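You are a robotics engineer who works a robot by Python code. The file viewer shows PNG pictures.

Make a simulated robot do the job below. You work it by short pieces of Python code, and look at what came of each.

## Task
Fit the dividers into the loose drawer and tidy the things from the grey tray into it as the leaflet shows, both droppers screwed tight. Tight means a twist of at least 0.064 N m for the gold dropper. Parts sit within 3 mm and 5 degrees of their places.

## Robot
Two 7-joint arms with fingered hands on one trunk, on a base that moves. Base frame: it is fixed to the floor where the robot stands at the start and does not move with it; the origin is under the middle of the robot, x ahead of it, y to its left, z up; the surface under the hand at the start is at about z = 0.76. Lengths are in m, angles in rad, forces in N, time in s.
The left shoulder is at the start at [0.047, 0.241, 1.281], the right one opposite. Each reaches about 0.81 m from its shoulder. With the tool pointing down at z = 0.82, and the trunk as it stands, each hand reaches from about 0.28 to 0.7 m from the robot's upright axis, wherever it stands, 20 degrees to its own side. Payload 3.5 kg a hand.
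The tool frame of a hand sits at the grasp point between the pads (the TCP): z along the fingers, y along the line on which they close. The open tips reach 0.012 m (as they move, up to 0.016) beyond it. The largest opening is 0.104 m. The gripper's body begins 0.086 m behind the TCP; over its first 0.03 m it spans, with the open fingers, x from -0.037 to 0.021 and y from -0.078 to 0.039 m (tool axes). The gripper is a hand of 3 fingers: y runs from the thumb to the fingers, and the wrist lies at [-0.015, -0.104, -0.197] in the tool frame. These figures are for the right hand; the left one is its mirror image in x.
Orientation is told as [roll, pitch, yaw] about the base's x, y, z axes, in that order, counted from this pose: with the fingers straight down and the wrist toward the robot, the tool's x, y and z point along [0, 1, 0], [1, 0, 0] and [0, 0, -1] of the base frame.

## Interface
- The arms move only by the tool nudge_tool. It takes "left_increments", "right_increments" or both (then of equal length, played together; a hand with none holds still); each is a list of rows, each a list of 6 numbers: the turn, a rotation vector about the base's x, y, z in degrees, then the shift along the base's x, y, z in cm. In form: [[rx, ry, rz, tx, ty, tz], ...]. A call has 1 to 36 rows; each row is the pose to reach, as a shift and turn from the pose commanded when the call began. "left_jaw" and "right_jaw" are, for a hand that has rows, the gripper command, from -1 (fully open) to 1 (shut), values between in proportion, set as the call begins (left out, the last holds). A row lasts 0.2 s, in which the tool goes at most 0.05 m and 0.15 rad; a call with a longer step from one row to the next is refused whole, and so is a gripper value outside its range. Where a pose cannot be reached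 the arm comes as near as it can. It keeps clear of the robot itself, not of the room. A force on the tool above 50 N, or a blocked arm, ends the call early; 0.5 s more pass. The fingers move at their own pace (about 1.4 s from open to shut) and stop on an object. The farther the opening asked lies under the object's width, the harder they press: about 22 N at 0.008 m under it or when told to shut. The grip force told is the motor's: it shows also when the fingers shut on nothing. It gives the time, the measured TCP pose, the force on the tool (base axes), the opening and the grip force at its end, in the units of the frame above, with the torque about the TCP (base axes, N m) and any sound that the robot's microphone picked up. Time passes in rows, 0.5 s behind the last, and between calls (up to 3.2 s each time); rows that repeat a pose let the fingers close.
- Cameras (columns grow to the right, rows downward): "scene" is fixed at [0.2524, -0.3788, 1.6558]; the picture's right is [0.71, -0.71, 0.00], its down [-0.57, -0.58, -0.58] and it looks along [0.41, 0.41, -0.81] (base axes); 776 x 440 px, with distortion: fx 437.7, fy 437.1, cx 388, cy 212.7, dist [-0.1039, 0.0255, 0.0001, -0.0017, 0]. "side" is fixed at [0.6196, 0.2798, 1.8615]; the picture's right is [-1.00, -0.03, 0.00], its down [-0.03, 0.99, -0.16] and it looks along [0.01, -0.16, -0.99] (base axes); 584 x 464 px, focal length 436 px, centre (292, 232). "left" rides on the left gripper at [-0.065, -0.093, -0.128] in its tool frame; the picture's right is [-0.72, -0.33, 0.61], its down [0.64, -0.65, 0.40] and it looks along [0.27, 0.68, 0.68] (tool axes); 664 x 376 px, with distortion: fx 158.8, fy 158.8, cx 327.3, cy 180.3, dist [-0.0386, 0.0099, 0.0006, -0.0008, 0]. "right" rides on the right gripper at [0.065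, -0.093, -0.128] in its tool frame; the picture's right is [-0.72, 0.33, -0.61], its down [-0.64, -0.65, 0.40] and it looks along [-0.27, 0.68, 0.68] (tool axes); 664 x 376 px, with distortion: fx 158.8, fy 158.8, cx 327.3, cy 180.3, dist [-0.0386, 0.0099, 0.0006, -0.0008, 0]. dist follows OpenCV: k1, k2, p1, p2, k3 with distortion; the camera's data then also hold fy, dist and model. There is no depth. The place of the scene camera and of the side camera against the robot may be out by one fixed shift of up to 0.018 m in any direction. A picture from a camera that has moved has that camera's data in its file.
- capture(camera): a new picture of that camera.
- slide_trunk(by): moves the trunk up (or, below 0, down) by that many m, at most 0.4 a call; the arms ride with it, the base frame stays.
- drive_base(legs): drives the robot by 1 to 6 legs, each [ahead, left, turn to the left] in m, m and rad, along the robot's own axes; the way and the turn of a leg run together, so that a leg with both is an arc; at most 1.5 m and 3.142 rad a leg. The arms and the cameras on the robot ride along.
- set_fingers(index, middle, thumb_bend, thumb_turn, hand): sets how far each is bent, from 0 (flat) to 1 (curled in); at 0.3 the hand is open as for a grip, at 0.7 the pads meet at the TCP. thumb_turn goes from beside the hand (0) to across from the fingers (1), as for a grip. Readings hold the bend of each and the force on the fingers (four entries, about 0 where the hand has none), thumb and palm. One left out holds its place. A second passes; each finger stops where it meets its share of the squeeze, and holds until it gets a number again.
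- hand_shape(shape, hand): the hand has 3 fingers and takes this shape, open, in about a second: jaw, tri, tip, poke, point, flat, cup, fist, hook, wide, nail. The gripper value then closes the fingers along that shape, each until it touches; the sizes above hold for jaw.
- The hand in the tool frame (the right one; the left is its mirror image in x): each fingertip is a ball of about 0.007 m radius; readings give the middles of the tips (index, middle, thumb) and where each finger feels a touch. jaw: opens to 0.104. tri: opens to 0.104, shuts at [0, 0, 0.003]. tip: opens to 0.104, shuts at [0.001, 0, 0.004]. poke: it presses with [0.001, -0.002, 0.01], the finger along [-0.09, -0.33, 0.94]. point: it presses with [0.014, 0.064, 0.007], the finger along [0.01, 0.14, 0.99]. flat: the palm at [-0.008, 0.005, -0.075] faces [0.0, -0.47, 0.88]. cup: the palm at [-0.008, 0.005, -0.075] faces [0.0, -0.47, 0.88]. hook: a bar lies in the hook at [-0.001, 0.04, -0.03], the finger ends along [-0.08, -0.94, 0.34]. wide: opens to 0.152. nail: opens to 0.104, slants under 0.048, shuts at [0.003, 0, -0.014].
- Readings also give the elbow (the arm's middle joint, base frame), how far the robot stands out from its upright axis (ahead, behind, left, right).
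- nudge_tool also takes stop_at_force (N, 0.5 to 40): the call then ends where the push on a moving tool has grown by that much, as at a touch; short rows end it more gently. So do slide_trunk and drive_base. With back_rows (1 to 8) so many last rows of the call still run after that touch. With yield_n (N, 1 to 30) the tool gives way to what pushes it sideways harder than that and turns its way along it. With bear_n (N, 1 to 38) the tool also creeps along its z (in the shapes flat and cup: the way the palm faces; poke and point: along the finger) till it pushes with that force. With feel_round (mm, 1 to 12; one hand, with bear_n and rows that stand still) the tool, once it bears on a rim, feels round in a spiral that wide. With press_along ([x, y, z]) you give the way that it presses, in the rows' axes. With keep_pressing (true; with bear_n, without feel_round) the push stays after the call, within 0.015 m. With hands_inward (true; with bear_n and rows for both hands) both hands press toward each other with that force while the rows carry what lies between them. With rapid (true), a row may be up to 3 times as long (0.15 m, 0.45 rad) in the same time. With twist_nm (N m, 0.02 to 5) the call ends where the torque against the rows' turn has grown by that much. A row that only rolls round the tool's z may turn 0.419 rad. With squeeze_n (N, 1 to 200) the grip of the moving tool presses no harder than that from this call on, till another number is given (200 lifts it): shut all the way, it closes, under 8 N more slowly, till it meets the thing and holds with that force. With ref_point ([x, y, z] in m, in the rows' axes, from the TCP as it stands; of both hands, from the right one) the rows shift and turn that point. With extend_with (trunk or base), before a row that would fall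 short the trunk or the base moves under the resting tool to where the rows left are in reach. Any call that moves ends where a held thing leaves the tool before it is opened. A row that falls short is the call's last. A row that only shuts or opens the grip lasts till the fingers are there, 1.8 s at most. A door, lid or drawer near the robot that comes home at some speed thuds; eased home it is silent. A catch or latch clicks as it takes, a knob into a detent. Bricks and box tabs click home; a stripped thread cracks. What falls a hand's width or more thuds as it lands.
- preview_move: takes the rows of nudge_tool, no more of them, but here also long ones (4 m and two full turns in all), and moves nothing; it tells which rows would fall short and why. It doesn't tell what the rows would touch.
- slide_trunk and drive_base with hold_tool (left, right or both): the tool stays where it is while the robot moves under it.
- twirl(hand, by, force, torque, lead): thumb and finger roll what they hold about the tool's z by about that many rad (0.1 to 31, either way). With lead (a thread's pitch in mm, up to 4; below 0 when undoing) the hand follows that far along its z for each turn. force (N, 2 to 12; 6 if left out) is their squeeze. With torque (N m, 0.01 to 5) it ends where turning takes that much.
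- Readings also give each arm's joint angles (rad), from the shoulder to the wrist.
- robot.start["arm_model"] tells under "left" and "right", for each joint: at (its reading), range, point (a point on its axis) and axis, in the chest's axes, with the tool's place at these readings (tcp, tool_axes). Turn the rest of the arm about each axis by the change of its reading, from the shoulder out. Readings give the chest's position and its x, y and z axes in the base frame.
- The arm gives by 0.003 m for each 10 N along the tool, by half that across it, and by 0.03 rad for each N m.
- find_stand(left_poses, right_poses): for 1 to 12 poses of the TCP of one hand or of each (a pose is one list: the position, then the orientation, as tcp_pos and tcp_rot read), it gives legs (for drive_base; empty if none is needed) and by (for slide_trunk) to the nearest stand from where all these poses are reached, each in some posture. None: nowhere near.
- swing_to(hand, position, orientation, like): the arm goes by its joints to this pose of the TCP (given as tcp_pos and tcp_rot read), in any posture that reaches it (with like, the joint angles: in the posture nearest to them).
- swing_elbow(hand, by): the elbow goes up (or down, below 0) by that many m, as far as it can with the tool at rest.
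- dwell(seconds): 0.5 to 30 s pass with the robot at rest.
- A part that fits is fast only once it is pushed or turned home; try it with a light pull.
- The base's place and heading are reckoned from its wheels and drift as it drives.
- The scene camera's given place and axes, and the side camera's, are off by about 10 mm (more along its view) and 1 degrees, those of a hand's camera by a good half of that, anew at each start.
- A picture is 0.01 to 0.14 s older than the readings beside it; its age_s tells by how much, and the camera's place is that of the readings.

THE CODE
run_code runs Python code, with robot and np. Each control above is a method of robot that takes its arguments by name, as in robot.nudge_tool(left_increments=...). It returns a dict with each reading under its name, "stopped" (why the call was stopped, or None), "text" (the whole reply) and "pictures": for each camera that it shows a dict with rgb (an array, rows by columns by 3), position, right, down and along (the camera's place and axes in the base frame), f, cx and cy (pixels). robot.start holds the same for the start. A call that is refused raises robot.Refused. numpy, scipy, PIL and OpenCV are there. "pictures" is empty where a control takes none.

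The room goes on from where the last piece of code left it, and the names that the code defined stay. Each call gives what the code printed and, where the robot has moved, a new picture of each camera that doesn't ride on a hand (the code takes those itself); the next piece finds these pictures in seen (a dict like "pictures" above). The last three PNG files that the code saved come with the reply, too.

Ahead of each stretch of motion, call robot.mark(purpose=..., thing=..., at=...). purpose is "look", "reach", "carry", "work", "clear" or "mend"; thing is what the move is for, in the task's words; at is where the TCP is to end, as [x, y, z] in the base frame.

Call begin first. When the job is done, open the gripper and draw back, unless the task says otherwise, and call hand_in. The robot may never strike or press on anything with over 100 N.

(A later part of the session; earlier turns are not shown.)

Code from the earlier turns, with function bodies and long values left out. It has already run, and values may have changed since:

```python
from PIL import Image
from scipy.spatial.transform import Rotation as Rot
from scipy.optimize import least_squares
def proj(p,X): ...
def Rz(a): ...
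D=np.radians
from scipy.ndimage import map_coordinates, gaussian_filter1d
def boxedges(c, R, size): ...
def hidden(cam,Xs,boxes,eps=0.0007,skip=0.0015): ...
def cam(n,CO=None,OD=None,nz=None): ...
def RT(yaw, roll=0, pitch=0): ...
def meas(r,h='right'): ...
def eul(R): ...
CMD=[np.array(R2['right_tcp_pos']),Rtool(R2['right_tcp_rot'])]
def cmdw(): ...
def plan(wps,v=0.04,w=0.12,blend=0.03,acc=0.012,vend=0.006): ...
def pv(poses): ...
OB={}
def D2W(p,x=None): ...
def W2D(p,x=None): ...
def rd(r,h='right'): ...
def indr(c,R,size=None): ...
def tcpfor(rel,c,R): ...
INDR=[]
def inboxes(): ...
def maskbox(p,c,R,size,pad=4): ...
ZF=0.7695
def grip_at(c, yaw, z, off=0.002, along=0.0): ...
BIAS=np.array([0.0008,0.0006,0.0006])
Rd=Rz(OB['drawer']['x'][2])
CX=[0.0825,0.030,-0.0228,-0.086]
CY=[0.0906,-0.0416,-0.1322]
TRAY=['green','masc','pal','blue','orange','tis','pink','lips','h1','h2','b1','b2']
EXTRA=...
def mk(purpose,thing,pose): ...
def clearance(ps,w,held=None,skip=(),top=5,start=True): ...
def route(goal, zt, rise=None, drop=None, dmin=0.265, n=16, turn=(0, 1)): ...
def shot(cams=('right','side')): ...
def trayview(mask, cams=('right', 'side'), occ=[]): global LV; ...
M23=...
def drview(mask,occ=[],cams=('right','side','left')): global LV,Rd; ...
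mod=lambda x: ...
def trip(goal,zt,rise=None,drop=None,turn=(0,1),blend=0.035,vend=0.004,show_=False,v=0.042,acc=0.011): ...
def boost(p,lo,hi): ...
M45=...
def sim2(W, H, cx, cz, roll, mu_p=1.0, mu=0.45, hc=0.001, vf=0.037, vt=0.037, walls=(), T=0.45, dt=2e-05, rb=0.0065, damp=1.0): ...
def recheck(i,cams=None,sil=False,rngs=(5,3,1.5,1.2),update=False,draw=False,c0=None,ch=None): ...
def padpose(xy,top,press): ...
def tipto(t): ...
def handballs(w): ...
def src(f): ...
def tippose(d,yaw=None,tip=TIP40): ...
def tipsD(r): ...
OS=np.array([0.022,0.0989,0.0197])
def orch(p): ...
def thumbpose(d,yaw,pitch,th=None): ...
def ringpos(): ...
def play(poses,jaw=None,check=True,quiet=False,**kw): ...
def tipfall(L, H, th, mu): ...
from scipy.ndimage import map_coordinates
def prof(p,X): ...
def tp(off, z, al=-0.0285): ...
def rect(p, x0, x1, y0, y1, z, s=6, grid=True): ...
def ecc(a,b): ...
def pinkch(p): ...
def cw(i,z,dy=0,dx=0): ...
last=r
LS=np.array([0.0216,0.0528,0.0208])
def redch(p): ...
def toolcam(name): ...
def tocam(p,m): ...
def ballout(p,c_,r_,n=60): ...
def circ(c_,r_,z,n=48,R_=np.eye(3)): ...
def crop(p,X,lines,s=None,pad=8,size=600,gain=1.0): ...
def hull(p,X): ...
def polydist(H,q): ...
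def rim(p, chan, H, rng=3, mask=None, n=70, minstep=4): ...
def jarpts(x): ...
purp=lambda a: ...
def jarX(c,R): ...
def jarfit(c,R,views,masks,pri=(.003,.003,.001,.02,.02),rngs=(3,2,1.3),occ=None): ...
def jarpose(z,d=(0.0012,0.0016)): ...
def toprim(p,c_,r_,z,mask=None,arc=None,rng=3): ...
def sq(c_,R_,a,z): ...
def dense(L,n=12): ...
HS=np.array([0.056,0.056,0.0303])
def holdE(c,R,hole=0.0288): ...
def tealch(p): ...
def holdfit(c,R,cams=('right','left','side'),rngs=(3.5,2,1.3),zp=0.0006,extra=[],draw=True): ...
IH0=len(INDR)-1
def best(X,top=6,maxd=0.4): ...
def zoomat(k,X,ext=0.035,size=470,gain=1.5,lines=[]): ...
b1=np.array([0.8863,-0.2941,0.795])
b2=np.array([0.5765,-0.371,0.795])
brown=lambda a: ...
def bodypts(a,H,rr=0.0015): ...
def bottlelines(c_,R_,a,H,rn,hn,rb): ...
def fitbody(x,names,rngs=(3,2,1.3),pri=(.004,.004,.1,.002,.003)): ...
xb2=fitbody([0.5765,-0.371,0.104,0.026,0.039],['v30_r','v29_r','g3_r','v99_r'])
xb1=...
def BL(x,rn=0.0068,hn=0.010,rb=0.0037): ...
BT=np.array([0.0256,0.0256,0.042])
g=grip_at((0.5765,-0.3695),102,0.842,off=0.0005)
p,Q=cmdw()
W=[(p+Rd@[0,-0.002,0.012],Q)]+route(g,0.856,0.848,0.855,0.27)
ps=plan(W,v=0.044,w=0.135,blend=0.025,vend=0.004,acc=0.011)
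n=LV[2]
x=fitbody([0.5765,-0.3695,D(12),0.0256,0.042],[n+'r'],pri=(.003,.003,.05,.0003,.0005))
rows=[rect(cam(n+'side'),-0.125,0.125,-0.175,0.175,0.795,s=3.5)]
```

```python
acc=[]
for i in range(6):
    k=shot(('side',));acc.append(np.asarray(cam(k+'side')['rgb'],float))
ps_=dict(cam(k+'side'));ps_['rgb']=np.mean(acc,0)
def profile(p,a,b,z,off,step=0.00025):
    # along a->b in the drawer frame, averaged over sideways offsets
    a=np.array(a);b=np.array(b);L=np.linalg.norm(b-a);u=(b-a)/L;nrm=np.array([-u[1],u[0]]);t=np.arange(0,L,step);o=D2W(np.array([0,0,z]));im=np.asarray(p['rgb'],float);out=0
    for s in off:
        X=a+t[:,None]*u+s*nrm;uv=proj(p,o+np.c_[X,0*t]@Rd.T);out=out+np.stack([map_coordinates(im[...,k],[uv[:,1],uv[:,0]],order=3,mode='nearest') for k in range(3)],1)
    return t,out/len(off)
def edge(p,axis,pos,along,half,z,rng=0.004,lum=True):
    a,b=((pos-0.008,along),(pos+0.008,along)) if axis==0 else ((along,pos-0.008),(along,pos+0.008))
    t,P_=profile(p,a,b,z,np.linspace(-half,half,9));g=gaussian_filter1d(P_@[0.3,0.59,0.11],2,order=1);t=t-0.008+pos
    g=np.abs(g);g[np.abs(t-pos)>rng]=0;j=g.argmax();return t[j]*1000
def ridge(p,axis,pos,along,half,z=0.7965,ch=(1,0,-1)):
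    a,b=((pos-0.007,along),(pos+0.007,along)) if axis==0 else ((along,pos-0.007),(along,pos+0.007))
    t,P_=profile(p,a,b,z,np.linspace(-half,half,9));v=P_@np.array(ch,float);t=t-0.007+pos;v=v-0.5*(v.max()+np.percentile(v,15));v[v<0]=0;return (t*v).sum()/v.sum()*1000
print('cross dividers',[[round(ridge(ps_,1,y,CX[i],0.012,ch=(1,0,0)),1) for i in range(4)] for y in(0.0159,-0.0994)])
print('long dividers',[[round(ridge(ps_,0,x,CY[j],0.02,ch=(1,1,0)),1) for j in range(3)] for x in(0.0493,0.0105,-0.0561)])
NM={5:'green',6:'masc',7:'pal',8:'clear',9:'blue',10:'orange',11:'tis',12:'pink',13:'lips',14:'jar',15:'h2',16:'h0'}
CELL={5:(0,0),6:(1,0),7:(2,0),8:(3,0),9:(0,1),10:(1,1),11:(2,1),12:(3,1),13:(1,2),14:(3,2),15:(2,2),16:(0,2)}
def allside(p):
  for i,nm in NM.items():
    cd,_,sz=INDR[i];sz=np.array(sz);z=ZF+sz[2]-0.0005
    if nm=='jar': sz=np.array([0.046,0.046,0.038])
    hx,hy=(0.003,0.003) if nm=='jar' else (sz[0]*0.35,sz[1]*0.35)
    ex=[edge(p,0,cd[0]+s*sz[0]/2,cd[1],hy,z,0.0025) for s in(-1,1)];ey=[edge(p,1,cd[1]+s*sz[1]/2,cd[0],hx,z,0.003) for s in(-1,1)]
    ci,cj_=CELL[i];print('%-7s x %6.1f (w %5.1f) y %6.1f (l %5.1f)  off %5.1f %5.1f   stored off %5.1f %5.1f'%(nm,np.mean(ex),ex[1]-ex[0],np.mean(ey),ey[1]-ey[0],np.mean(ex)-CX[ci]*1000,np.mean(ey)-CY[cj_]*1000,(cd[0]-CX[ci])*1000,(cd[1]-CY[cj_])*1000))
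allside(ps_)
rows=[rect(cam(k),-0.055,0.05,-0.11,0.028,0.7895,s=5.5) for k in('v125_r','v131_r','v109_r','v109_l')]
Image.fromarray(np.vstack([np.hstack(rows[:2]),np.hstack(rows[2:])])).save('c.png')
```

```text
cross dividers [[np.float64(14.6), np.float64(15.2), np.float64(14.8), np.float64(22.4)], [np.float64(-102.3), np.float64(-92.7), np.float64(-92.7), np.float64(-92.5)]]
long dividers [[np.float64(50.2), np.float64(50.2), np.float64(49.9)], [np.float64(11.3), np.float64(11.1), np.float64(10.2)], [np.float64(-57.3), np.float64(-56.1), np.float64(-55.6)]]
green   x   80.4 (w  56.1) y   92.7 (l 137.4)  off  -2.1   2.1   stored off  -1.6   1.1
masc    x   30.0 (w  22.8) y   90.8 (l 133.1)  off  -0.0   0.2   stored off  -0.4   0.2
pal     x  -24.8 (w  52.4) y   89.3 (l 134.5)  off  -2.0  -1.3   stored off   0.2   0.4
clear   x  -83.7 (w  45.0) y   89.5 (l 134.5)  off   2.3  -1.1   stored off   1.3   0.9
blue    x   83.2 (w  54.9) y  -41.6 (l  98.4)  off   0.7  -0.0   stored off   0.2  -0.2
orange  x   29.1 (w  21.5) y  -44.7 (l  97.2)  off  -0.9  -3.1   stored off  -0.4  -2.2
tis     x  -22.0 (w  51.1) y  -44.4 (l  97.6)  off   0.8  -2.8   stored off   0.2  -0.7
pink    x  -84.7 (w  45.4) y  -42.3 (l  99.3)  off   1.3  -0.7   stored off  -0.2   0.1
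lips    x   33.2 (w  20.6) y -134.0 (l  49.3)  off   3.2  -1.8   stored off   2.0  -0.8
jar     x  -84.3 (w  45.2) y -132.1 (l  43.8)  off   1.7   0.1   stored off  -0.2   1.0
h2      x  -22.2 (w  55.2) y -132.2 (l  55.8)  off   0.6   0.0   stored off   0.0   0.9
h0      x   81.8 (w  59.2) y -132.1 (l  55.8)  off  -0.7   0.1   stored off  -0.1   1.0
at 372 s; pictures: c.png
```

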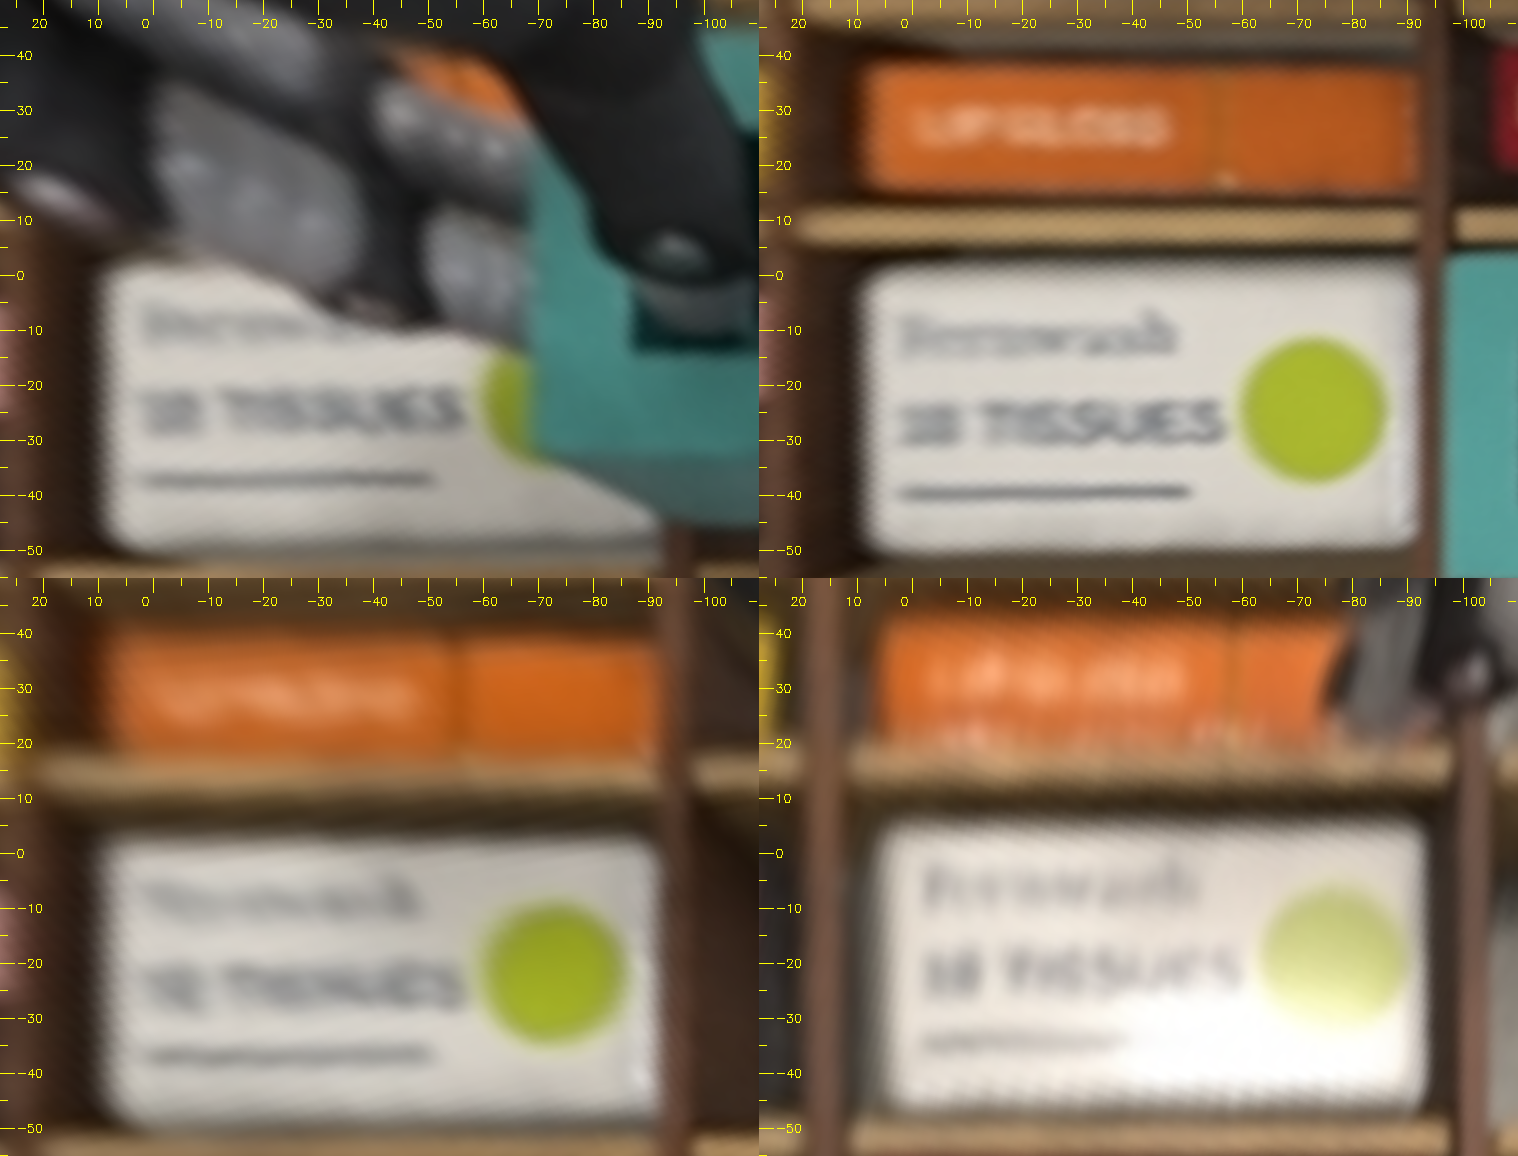

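```python
for k in('v131_r','v132_r','v133_r','v88_r','v90_r'):
    p=cam(k);print(k,'cam',(W2D(p['position'])*1000).round(0))
    for nm,yy,half,z,hw in[('lips',-0.125,0.01,0.790,0.0108),('orange',-0.065,0.015,0.7897,0.011)]:
        t,P_=profile(p,(0.0,yy),(0.06,yy),z,np.linspace(-half,half,9));v=P_[:,0]-P_[:,1]
        lo=np.percentile(v,15);hi=np.median(v[(t>0.025)&(t<0.035)]);m=t[v>(lo+hi)/2];m=m[(m>0.0145)&(m<0.046)]
        t2,P2=profile(p,(0.0,yy),(0.06,yy),0.7965,np.linspace(-half,half,9));L=P2[:,1];o=[]
        for x0 in(0.0105,0.0493):
            s=np.abs(t2-x0)<0.0045;u=L[s]-0.5*(L[s].max()+L[s].min());u[u<0]=0;o.append((t2[s]*u).sum()/u.sum()*1000)
        if len(m): print('   ',nm,'edges',(m[[0,-1]]*1000).round(1),'mid',round(m[[0,-1]].mean()*1000,1),'dividers',np.round(o,1),'mid',round(np.mean(o),1))
rows=[rect(cam(k),0.003,0.057,-0.17,0.028,0.790,s=7) for k in('v131_r','v132_r','v133_r')]
Image.fromarray(np.vstack(rows)).save('c.png')
```

```text
v131_r cam [  10. -201.  968.]
    lips edges [19.  42.2] mid 30.6 dividers [ 9.3 47.7] mid 28.5
    orange edges [15.5 37.5] mid 26.5 dividers [ 9.  48.6] mid 28.8
v132_r cam [  12. -207.  940.]
    lips edges [19.  42.5] mid 30.8 dividers [ 9.4 47.4] mid 28.4
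    orange edges [15.5 37.2] mid 26.4 dividers [ 9.  48.2] mid 28.6
v133_r cam [  12. -207.  940.]
    lips edges [19.  42.8] mid 30.9 dividers [ 9.4 47.7] mid 28.5
    orange edges [15.5 37.5] mid 26.5 dividers [ 9.1 48.3] mid 28.7
v88_r cam [-41. -47. 957.]
    lips edges [14.8 45.8] mid 30.2 dividers [13.4 50.7] mid 32.0
    orange edges [19.2 42. ] mid 30.6 dividers [ 9.7 48.7] mid 29.2
v90_r cam [-43. -58. 950.]
    lips edges [27.5 45.8] mid 36.6 dividers [13.1 47.5] mid 30.3
    orange edges [17.2 38.5] mid 27.9 dividers [ 9.8 48.7] mid 29.3
at 372 s; pictures: c.png
```

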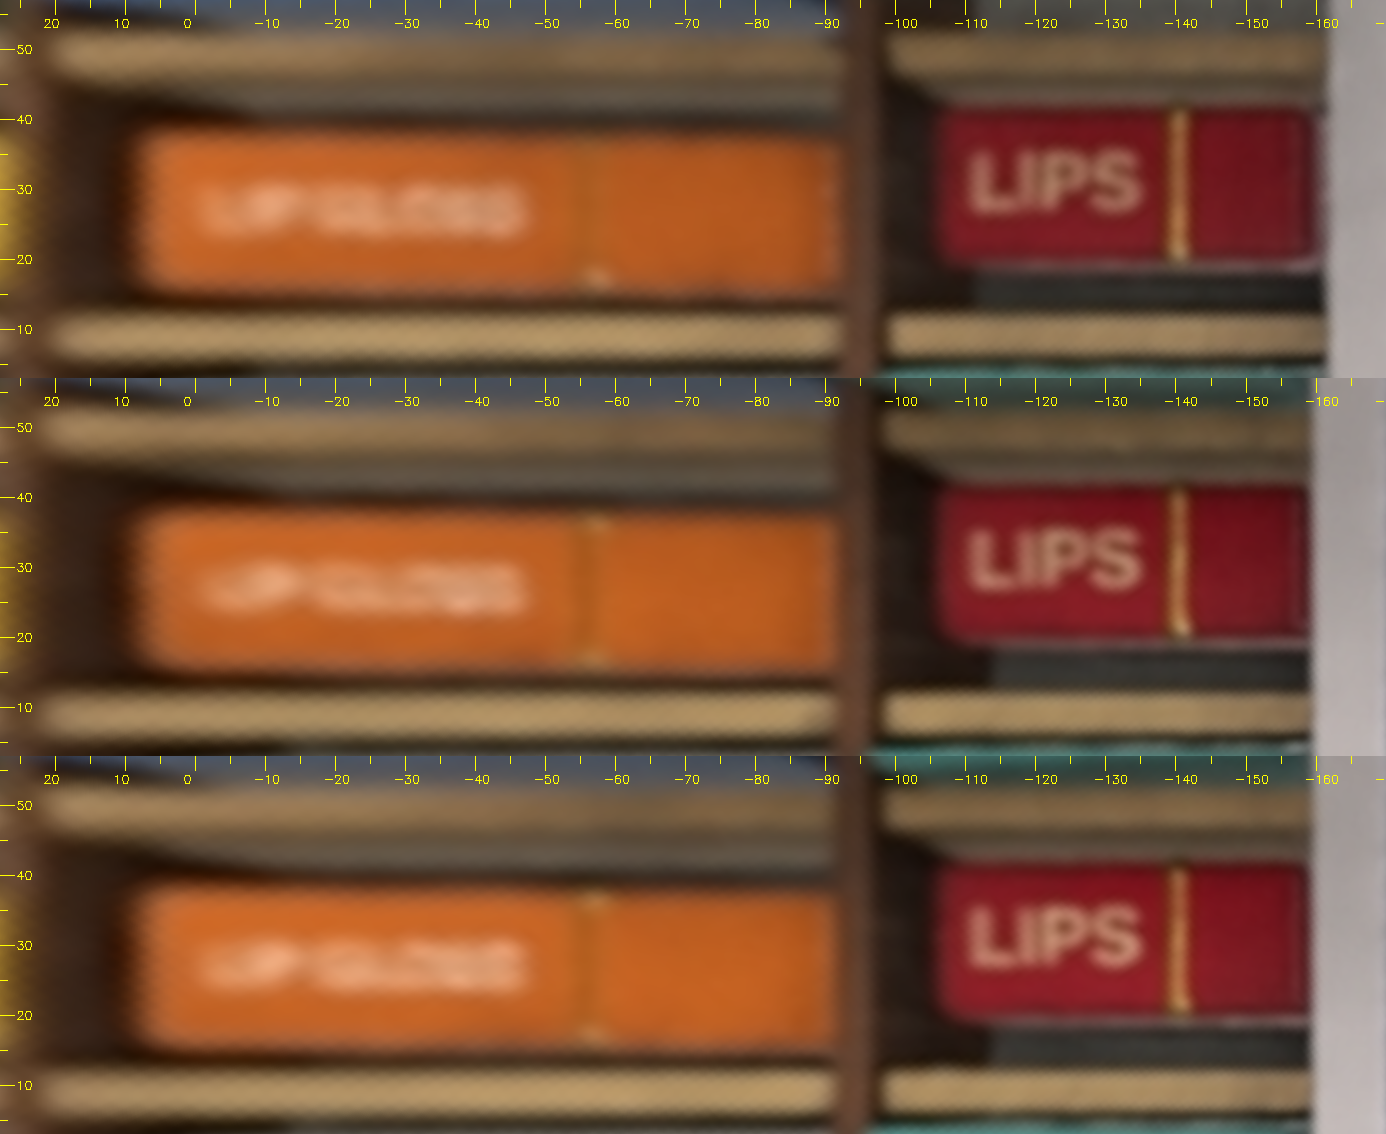

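```python
INDR[10]=(np.array([0.0280,-0.0438,0.7795]),np.eye(3),OS);INDR[11]=(np.array([-0.0226,-0.0435,0.7805]),np.eye(3),np.array([0.0508,0.0983,0.022]));INDR[13]=(np.array([0.0324,-0.133,0.78]),np.eye(3),LS)
cb=np.array([0.5760,-0.3683,0.788])
g2=grip_at(cb,102.3,0.8060,off=0.0008-0.0015,along=0.002-0.0005)
p,Q=cmdw()
r=play(plan([g2],v=0.016,acc=0.006,vend=0.003),jaw=0.042)
vs,ms=trayview(M45,cams=('right','side'));n=LV[2]
def botfit(c_,R_,views,masks,pri=(.003,.003,.0005,.003,.003,.05),rngs=(3,2,1.3),occ=None,draw=True,gain=1.6):
    x=np.zeros(6);po=lambda x:(c_+x[:3],Rot.from_rotvec(x[3:]).as_matrix()@R_);B=bodypts(BT[0],BT[2]);X=lambda x:B@po(x)[1].T+po(x)[0]
    for rng in rngs:
        O={}
        for k,p in views.items():
            q=rim(p,brown,hull(p,X(x)),rng,mask=masks.get(k),minstep=5,n=50);cc,RR=po(x)
            hn_=hull(p,np.vstack([circ((0,0),0.008,BT[2]/2),circ((0,0),0.008,BT[2]/2+0.012)])@RR.T+cc)
            if len(q): q=q[polydist(hn_,q)>0.3]
            if len(q) and occ is not None:
                Xd=np.vstack([dense(np.array(e[:2]),20) for e in boxedges(cc,RR,BT)]);uv=proj(p,Xd);idx=np.linalg.norm(q[:,None]-uv[None],axis=2).argmin(1);q=q[~hidden(p['position'],Xd[idx],occ)]
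            if len(q): O[k]=q
        def f(x):
            e=np.concatenate([polydist(hull(views[k],X(x)),q) for k,q in O.items()])/0.5;return np.r_[np.sign(e)*np.sqrt(np.log1p(e*e))*0.7,x/pri]
        x=least_squares(f,x,x_scale=0.001).x
    c_,R_=po(x);print('  bottle W',(c_*1000).round(1),np.degrees(Rot.from_matrix(R_).as_euler('xyz')).round(1),{k:len(v) for k,v in O.items()})
    if draw:
        L=bottlelines(c_,R_,BT[0],BT[2],0.0067,0.011,0.0035)
        Image.fromarray(np.hstack([crop(p,np.vstack(L),L,size=600,pad=12,gain=gain) for p in views.values()])).save('a.png')
    return c_,R_
cb,Rb=botfit(cb,Rz(D(102.3)),{'right':vs['right']},{'right':M45})
pm,Qm=meas(r);print('in tool',(Qm.T@(cb-pm)*1000).round(1))
```

```text
t 373.2 stop None | W [ 0.5754 -0.3688  0.8073] rot [ -0.34   0.11 102.38] F [0.5, -0.2, -0.3]  M [0.05, -0.02, 0.01] w 0.0405 g 0.1
   tips [[0.0057, 0.0278, 0.0038], [-0.0108, 0.0277, 0.0043], [-0.0003, -0.0279, 0.0024]] ff [0.0, 0.0, 0.0, 0.0, 0.1, 0.2] touch [None, None, None]
   elbow [0.4667, -0.4249, 1.2422] q [1.117, 1.773, -2.117, 1.457, 2.78, -0.934, -2.527]
   rows 5 err mm [0.7 0.5 1.3] deg [-0.04 -0.36  0.08]
odo [0.07 1.09 2.6 ] sd [0.58 0.57 0.83] nz [ 1.5  0.2 -0.  -0.1  0.5  0.2] [(73, 0.31)]
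  bottle W [ 576.  -368.3  788. ] [  0.   -0.  102.2] {'right': 18}
in tool [-0.6  0.5 19.3]
at 373 s; pictures: scene, side, a.png
```

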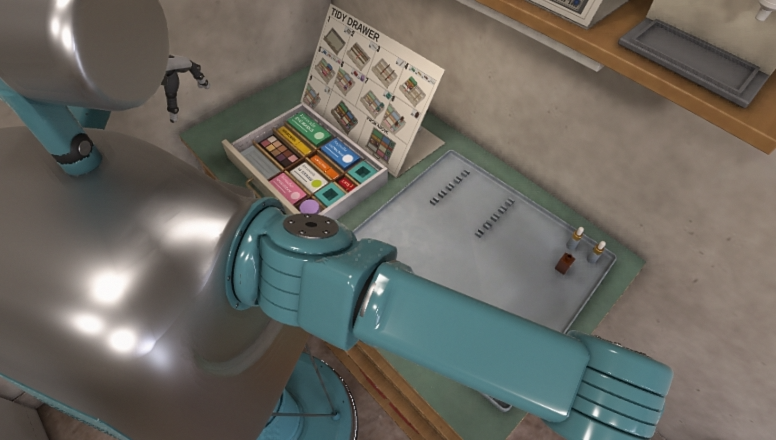

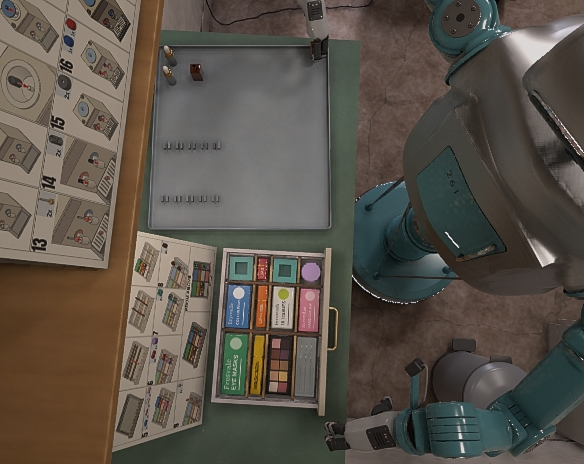

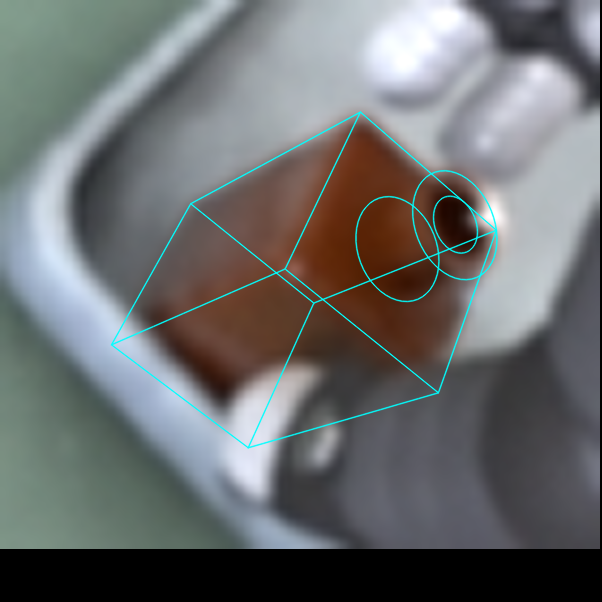

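```python
r=play([g2]*3,jaw=0.0,squeeze_n=9)
vs,ms=trayview(M23,cams=('right',));n=LV[2]
cb,Rb=botfit(cb,Rb,{'right':vs['right']},{'right':M23},pri=(.003,.003,.0007,.04,.04,.06))
pm,Qm=meas(r);rel=(Qm.T@(cb-pm),Qm.T@Rb);print('in tool',(rel[0]*1000).round(1))
TRAY.remove('b2');del EXTRA['n2']
ch0,Rh0=inboxes()[IH0][:2]
goal=tcpfor(rel,np.r_[ch0[:2],0.800+0.008+0.021],Rh0@Rz(np.pi/2));goal=(goal[0],RT(eul(goal[1])[2]));print(goal[0],eul(goal[1]))
ps=trip(goal,0.875,rise=0.845,drop=0.875,show_=True,v=0.042,acc=0.01)
clearance(ps,0.024,held=(rel,BT),top=6)
```

```text
t 374.9 stop None | W [ 0.5753 -0.3689  0.8076] rot [ -0.34   0.11 102.38] F [0.9, -0.6, 0.1] [-0.06, -0.06, 0.11] M [0.02, 0.0, -0.01] w 0.0201 g 8.7
   tips [[0.0058, 0.0181, 0.0037], [-0.0113, 0.0171, 0.0044], [0.0009, -0.0191, 0.0026]] ff [4.9, 4.4, 0.1, 0.0, 9.4, 0.0] touch [[0.0063, 0.0133, 0.0036], [-0.0108, 0.0115, 0.0047], [-0.0001, -0.0141, 0.0026]]
   elbow [0.465, -0.4218, 1.2395] q [1.115, 1.775, -2.117, 1.459, 2.779, -0.934, -2.525]
   rows 3 err mm [0.6 0.4 1.6] deg [-0.04 -0.36  0.08]
odo [0.08 1.1  2.65] sd [0.59 0.58 0.86] nz [ 1.   0.2  0.  -0.1  0.5  0.3] [(67, 0.39)]
  bottle W [ 576.3 -365.8  788.1] [  0.5  -0.3 102. ] {'right': 16}
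in tool [-1.6  2.9 19.5]
[0.7426 0.2125 0.8485] [ 0.      0.     91.3944]
  dmin 0.262 rows 20 xmax 0.743 every row is in reach
[[ 575. -369.  816.  102.]
 [ 575. -367.  835.  102.]
 [ 582. -345.  849.  102.]
 [ 592. -308.  856.  101.]
 [ 603. -270.  862.  100.]
 [ 615. -231.  867.  100.]
 [ 626. -192.  869.   99.]
 [ 637. -153.  871.   98.]
 [ 649. -113.  873.   98.]
 [ 660.  -74.  875.   97.]
 [ 671.  -35.  877.   96.]
 [ 682.    4.  879.   95.]
 [ 694.   43.  881.   95.]
 [ 705.   82.  883.   94.]
 [ 716.  121.  882.   93.]
 [ 728.  160.  879.   92.]
 [ 737.  192.  876.   92.]
 [ 742.  210.  866.   91.]
 [ 743.  212.  852.   91.]
 [ 743.  213.  849.   91.]]
  clearance [('held/tray', 0.6, 1), ('held/in16', 7.6, 20), ('held/wall3', 18.7, 18), ('held/in4', 19.7, 20), ('held/wall4', 20.0, 20), ('held/wall7', 20.6, 20), ('held/leaflet', 66.0, 20)]
at 375 s; pictures: scene, side, a.png
```

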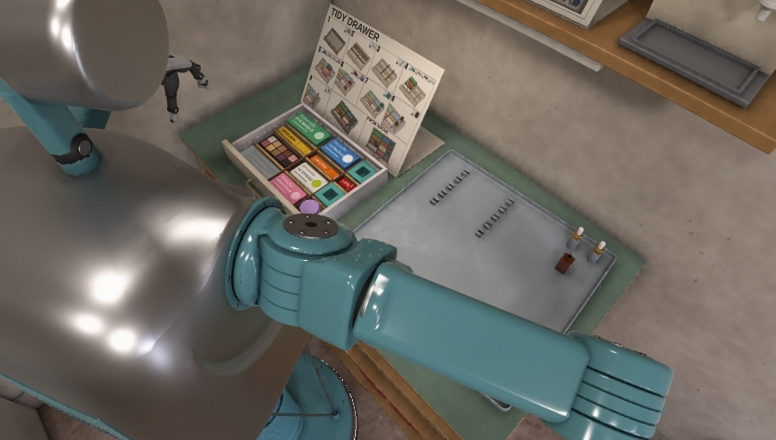

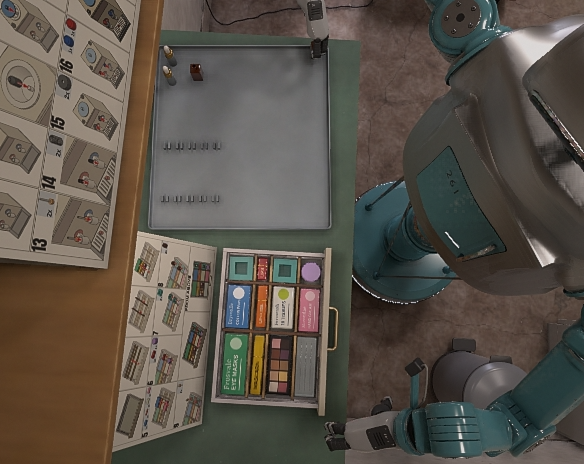

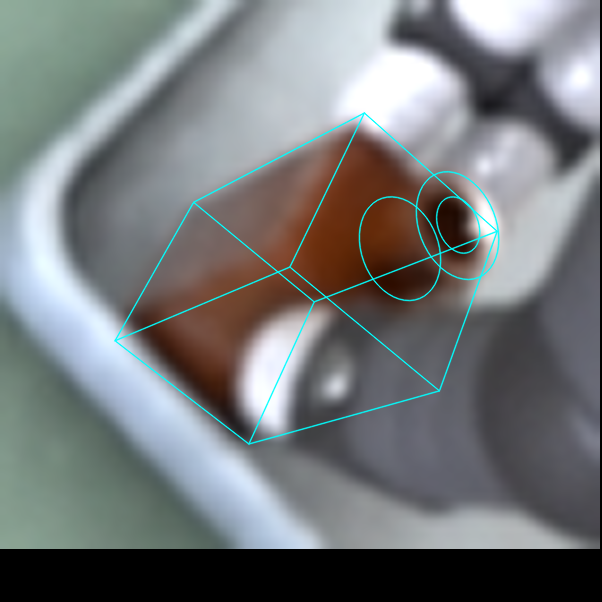

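```python
rel=(np.array([-0.001,0.0005,0.0193]),rel[1])
goal=tcpfor(rel,np.r_[ch0[:2],0.800+0.008+0.021],Rh0@Rz(np.pi/2));goal=(goal[0],RT(eul(goal[1])[2]))
ps=trip(goal,0.875,rise=0.845,drop=0.875,v=0.042,acc=0.01)
mk('carry','brown bottle',(goal[0]-[0,0,0.036],goal[1]))
r=play(ps)
pm,Qm=meas(r);cb,Rb=pm+Qm@rel[0],Qm@rel[1]
vs,ms=drview(M23,occ=[(cb,Rb,BT)])
ms2={k:m|maskbox(vs[k],cb,Rb,BT) for k,m in ms.items()};LV=(vs,ms2,LV[2])
ch0,Rh0=holdfit(ch0,Rh0,draw=False,rngs=(2,1.3));LV=(vs,ms,LV[2])
cb,Rb=botfit(cb,Rb,{k:vs[k] for k in('right','left')},ms,pri=(.003,.003,.0015,.05,.05,.05));indr(cb,Rb)
```

```text
dmin 0.262 rows 20 xmax 0.743 every row is in reach
t 379.2 stop None | W [0.7435 0.216  0.8507] rot [ 0.11  0.   91.44] F [-0.7, -0.2, -0.6]  M [0.01, -0.03, -0.02] w 0.0196 g 9.3
   tips [[0.0058, 0.0181, 0.0037], [-0.0113, 0.0171, 0.0044], [-0.0002, -0.0192, 0.0031]] ff [4.9, 4.4, 0.1, 0.0, 9.3, 0.0] touch [[0.0068, 0.0135, 0.0039], [-0.012, 0.0115, 0.005], [0.0002, -0.0143, 0.0029]]
   elbow [0.6423, -0.1343, 1.111] q [1.21, 0.515, -1.41, 1.264, 1.52, -0.792, -0.529]
   rows 20 err mm [0.4 1.  2.4] deg [-0.    0.11  0.04]
  drawer moved mm [ 0.04 -0.03] deg -0.01 cam noise [ 0.5  0.2  0.6 -0.5  0.7  1.   0.1  0.7 -0.6 -0.4  0.1 -0.5]
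  holder {'right': (11, 0.33), 'left': (12, 0.34), 'side': (3, 0.66)}  in drawer: c mm [  82.2 -131.7  784.2] tilt x,y / yaw [0.   0.   2.82] 
  bottle W [745.9 215.9 830.4] [ 0.3  1.  91.2] {'right': 10, 'left': 24}
  in drawer: c mm [  83.9 -130.6  830.4] tilt x,y / yaw [ 0.26  1.05 92.59]
at 379 s; pictures: scene, side, a.png
```

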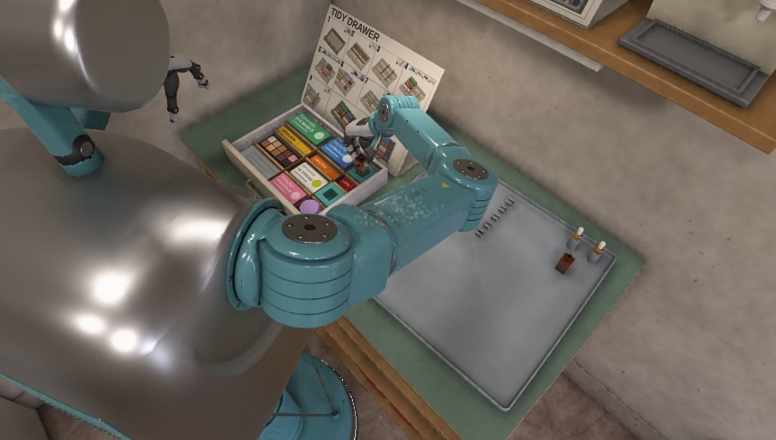

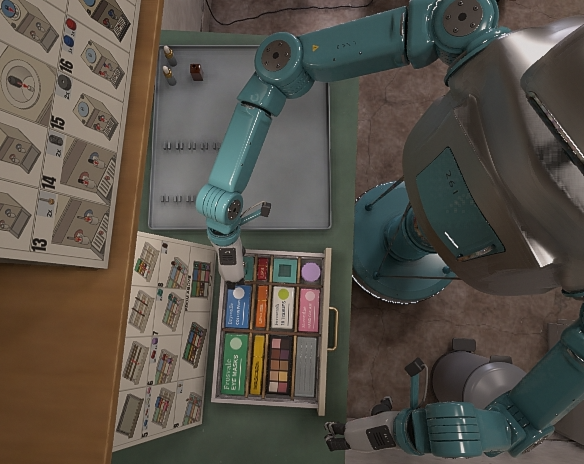

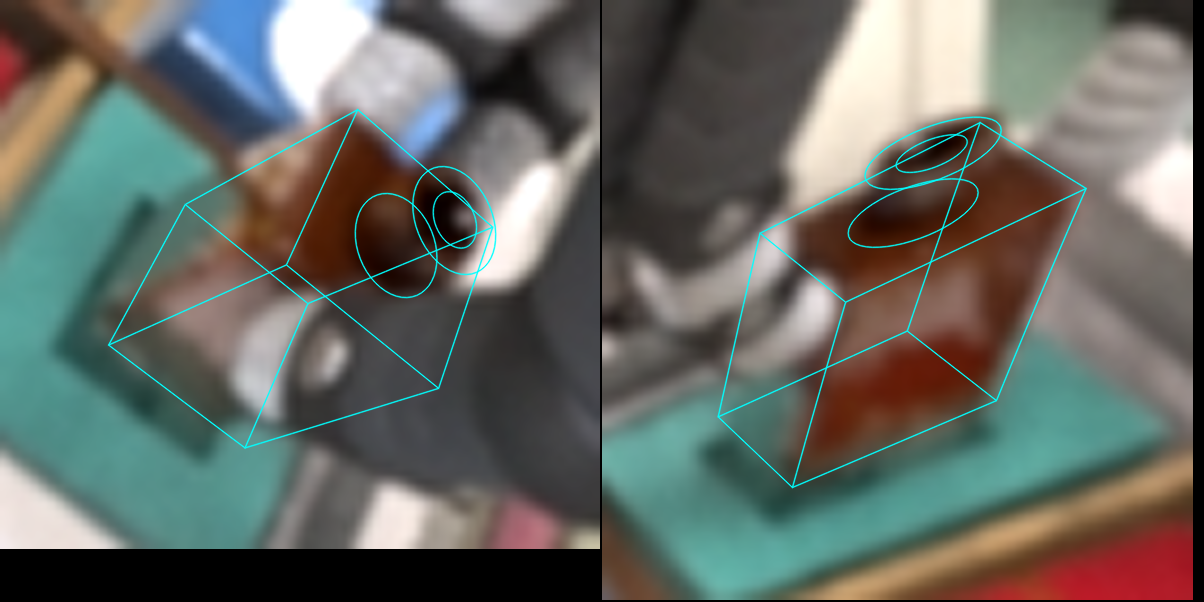

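```python
import inspect
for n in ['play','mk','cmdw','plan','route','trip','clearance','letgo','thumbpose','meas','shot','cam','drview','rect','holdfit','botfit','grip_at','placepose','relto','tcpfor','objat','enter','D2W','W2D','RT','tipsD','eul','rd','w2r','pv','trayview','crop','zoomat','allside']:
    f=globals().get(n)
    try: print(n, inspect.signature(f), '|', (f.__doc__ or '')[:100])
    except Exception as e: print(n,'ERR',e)
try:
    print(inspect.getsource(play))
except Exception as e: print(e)
print(cmdw(), CMD, BIAS)
```

```text
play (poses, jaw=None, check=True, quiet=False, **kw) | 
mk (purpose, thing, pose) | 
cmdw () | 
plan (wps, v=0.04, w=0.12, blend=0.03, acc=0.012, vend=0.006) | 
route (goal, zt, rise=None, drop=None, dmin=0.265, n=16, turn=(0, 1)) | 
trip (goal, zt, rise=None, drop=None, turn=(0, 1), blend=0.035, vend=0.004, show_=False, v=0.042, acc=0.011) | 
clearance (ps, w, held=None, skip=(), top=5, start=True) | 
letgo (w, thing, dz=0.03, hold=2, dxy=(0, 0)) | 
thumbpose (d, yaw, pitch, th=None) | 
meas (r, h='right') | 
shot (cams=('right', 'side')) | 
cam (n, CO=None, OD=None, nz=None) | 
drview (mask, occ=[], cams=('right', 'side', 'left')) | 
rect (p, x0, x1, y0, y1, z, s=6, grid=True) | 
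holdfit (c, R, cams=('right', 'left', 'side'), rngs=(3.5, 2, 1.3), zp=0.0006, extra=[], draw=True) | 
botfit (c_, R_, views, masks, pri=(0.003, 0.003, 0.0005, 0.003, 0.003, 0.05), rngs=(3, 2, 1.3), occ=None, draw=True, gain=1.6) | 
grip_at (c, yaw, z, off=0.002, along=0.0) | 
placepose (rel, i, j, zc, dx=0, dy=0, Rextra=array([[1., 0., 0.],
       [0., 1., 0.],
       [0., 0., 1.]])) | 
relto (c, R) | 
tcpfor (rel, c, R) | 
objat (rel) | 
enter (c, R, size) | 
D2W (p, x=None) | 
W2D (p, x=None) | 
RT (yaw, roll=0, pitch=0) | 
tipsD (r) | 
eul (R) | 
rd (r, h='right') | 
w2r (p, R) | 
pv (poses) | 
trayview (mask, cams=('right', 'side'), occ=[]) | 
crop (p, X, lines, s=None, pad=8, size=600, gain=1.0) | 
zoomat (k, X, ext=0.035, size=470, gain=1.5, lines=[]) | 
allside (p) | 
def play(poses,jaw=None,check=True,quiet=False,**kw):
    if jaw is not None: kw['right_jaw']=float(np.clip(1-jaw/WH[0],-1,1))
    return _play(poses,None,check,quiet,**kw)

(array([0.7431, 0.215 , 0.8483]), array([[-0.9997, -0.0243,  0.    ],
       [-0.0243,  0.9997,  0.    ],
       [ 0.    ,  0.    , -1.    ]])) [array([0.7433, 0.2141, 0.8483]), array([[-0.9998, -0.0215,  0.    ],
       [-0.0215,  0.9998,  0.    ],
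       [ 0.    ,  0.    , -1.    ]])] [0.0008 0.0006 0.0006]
at 379 s; pictures: none, as the robot has not moved
```

```python
print(cb,W2D(cb),ch0,W2D(ch0))
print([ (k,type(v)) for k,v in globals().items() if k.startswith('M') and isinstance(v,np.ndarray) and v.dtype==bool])
vs,ms,n=LV
print(n)
Image.fromarray(np.asarray(vs['right']['rgb'],np.uint8)).resize((1328,752),Image.BICUBIC).save('a.png')
Image.fromarray(np.asarray(vs['left']['rgb'],np.uint8)).resize((1328,752),Image.BICUBIC).save('b.png')
L=bottlelines(cb,Rb,BT[0],BT[2],0.0067,0.011,0.0035)+[dense(sq(ch0,Rh0,a,HS[2]/2)) for a in(0.056,0.0288)]
Image.fromarray(np.hstack([crop(p,np.vstack(L),L,size=600,pad=12,gain=1.4) for p in vs.values()])).save('c.png')
rd(last)
```

```text
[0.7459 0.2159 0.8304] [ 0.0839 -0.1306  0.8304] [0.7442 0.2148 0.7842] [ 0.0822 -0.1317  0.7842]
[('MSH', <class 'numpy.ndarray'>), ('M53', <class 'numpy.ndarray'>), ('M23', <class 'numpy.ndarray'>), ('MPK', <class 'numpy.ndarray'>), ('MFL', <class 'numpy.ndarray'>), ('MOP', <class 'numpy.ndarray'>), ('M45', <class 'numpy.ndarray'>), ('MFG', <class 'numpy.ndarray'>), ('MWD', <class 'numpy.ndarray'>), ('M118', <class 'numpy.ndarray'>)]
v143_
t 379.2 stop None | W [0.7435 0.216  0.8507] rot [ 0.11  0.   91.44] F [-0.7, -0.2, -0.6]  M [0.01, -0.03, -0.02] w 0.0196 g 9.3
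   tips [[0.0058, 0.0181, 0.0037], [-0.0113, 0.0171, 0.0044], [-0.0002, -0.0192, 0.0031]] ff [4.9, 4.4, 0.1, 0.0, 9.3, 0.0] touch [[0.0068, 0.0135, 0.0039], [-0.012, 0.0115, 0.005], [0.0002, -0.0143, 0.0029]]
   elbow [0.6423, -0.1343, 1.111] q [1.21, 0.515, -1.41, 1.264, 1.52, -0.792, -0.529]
at 379 s; pictures: a.png, b.png, c.png
```

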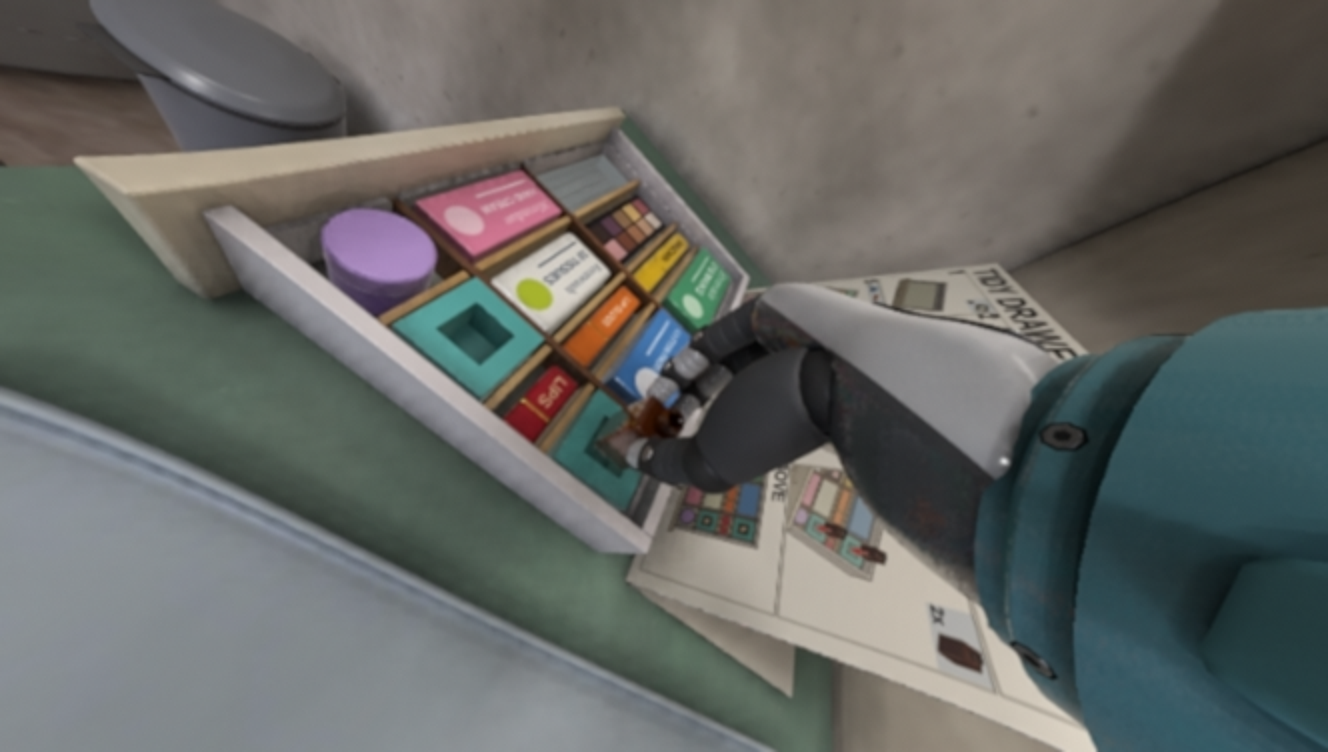

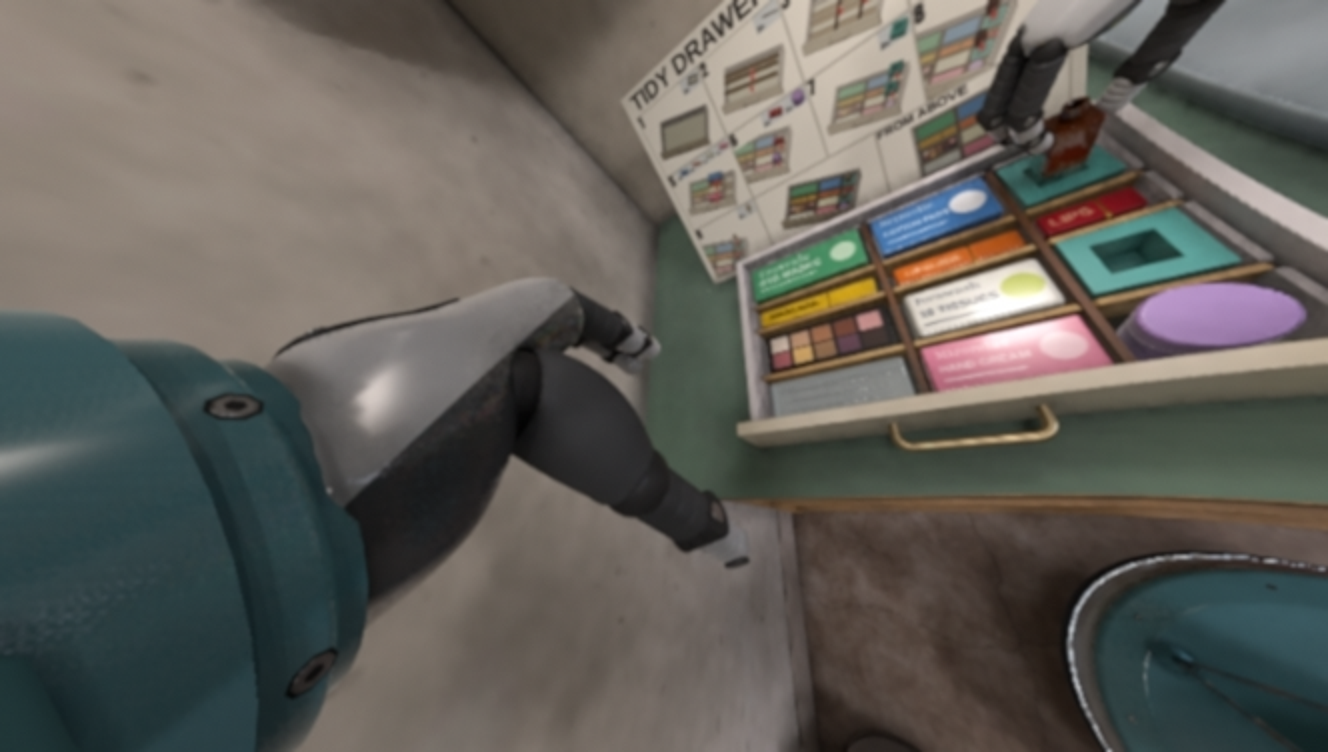

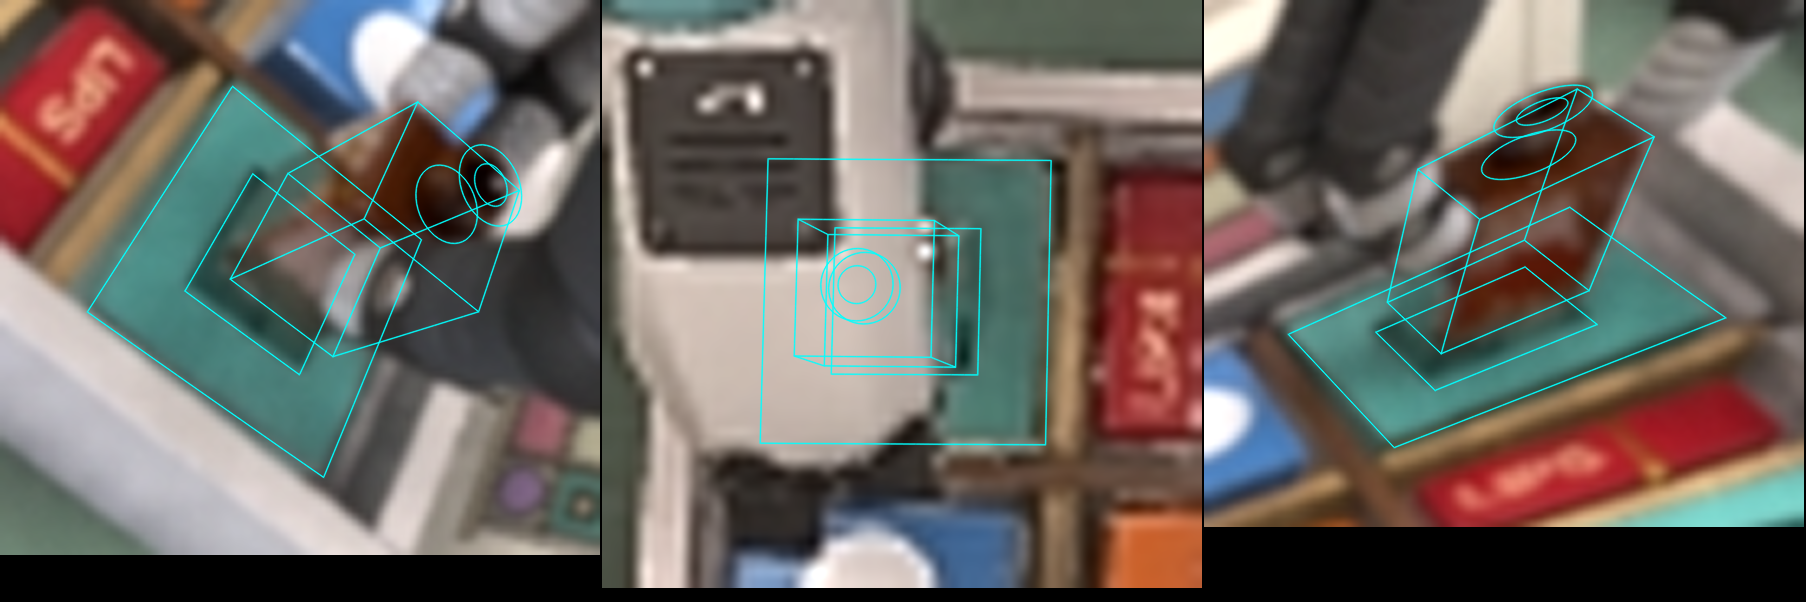

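```python
p,Q=cmdw()
p1=p+[-0.001,-0.0011,-0.005];goal=(np.r_[p1[:2],0.8118],Q)
mk('carry','brown bottle',goal)
ps=[(p+[-0.0007,-0.0008,-0.002],Q),(p1,Q)]+[(np.r_[p1[:2],z],Q) for z in np.r_[0.8403,0.8375,0.834,0.830,0.825,0.820,0.816,0.8135,0.8118]]
r=play(ps,stop_at_force=3)
vs,ms=drview(M23)
L=[dense(sq(ch0,Rh0,a,HS[2]/2)) for a in(0.056,0.0288)]
Image.fromarray(np.hstack([crop(p_,np.vstack(L),L,size=600,pad=16,gain=1.4) for p_ in vs.values()])).save('c.png')
print(tipsD(r))
```

```text
t 382.2 stop stopped in row 11 (right hand): the force on the tool changed by as much as was asked; the commanded pose now lies on the row's line, as far along as the tool got | W [0.7429 0.2147 0.8164] rot [ 0.    0.   91.44] F [-0.2, -0.2, 0.7]  M [0.02, -0.03, 0.0] w 0.0196 g 8.8
   tips [[0.0058, 0.0181, 0.0037], [-0.0113, 0.0171, 0.0044], [0.0, -0.0203, 0.0028]] ff [4.9, 4.6, 0.1, 0.0, 9.6, 0.1] touch [[0.0066, 0.0123, 0.0036], [-0.0111, 0.0117, 0.005], [0.0, -0.0133, 0.0027]]
   elbow [0.6346, -0.1297, 1.0913] q [1.147, 0.475, -1.4, 1.175, 1.527, -0.747, -0.609]
   >> stopped in row 11 (right hand): the force on the tool changed by as much as was asked; the commanded pose now lies on the row's line, as far along as the tool got
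   rows 11 err mm [0.8 0.9 4.6] deg [0.   0.   0.04]
  drawer moved mm [-0.02  0.05] deg -0.02 cam noise [-1.5 -0.6  0.7 -0.3  0.1  0.2  0.3  0.7 -0.6 -0.3  0.2 -0.7]
[[  74.3 -114.   812.7]
 [  91.5 -114.2  812. ]
 [  82.  -152.1  813.6]]
at 382 s; pictures: scene, side, c.png
```

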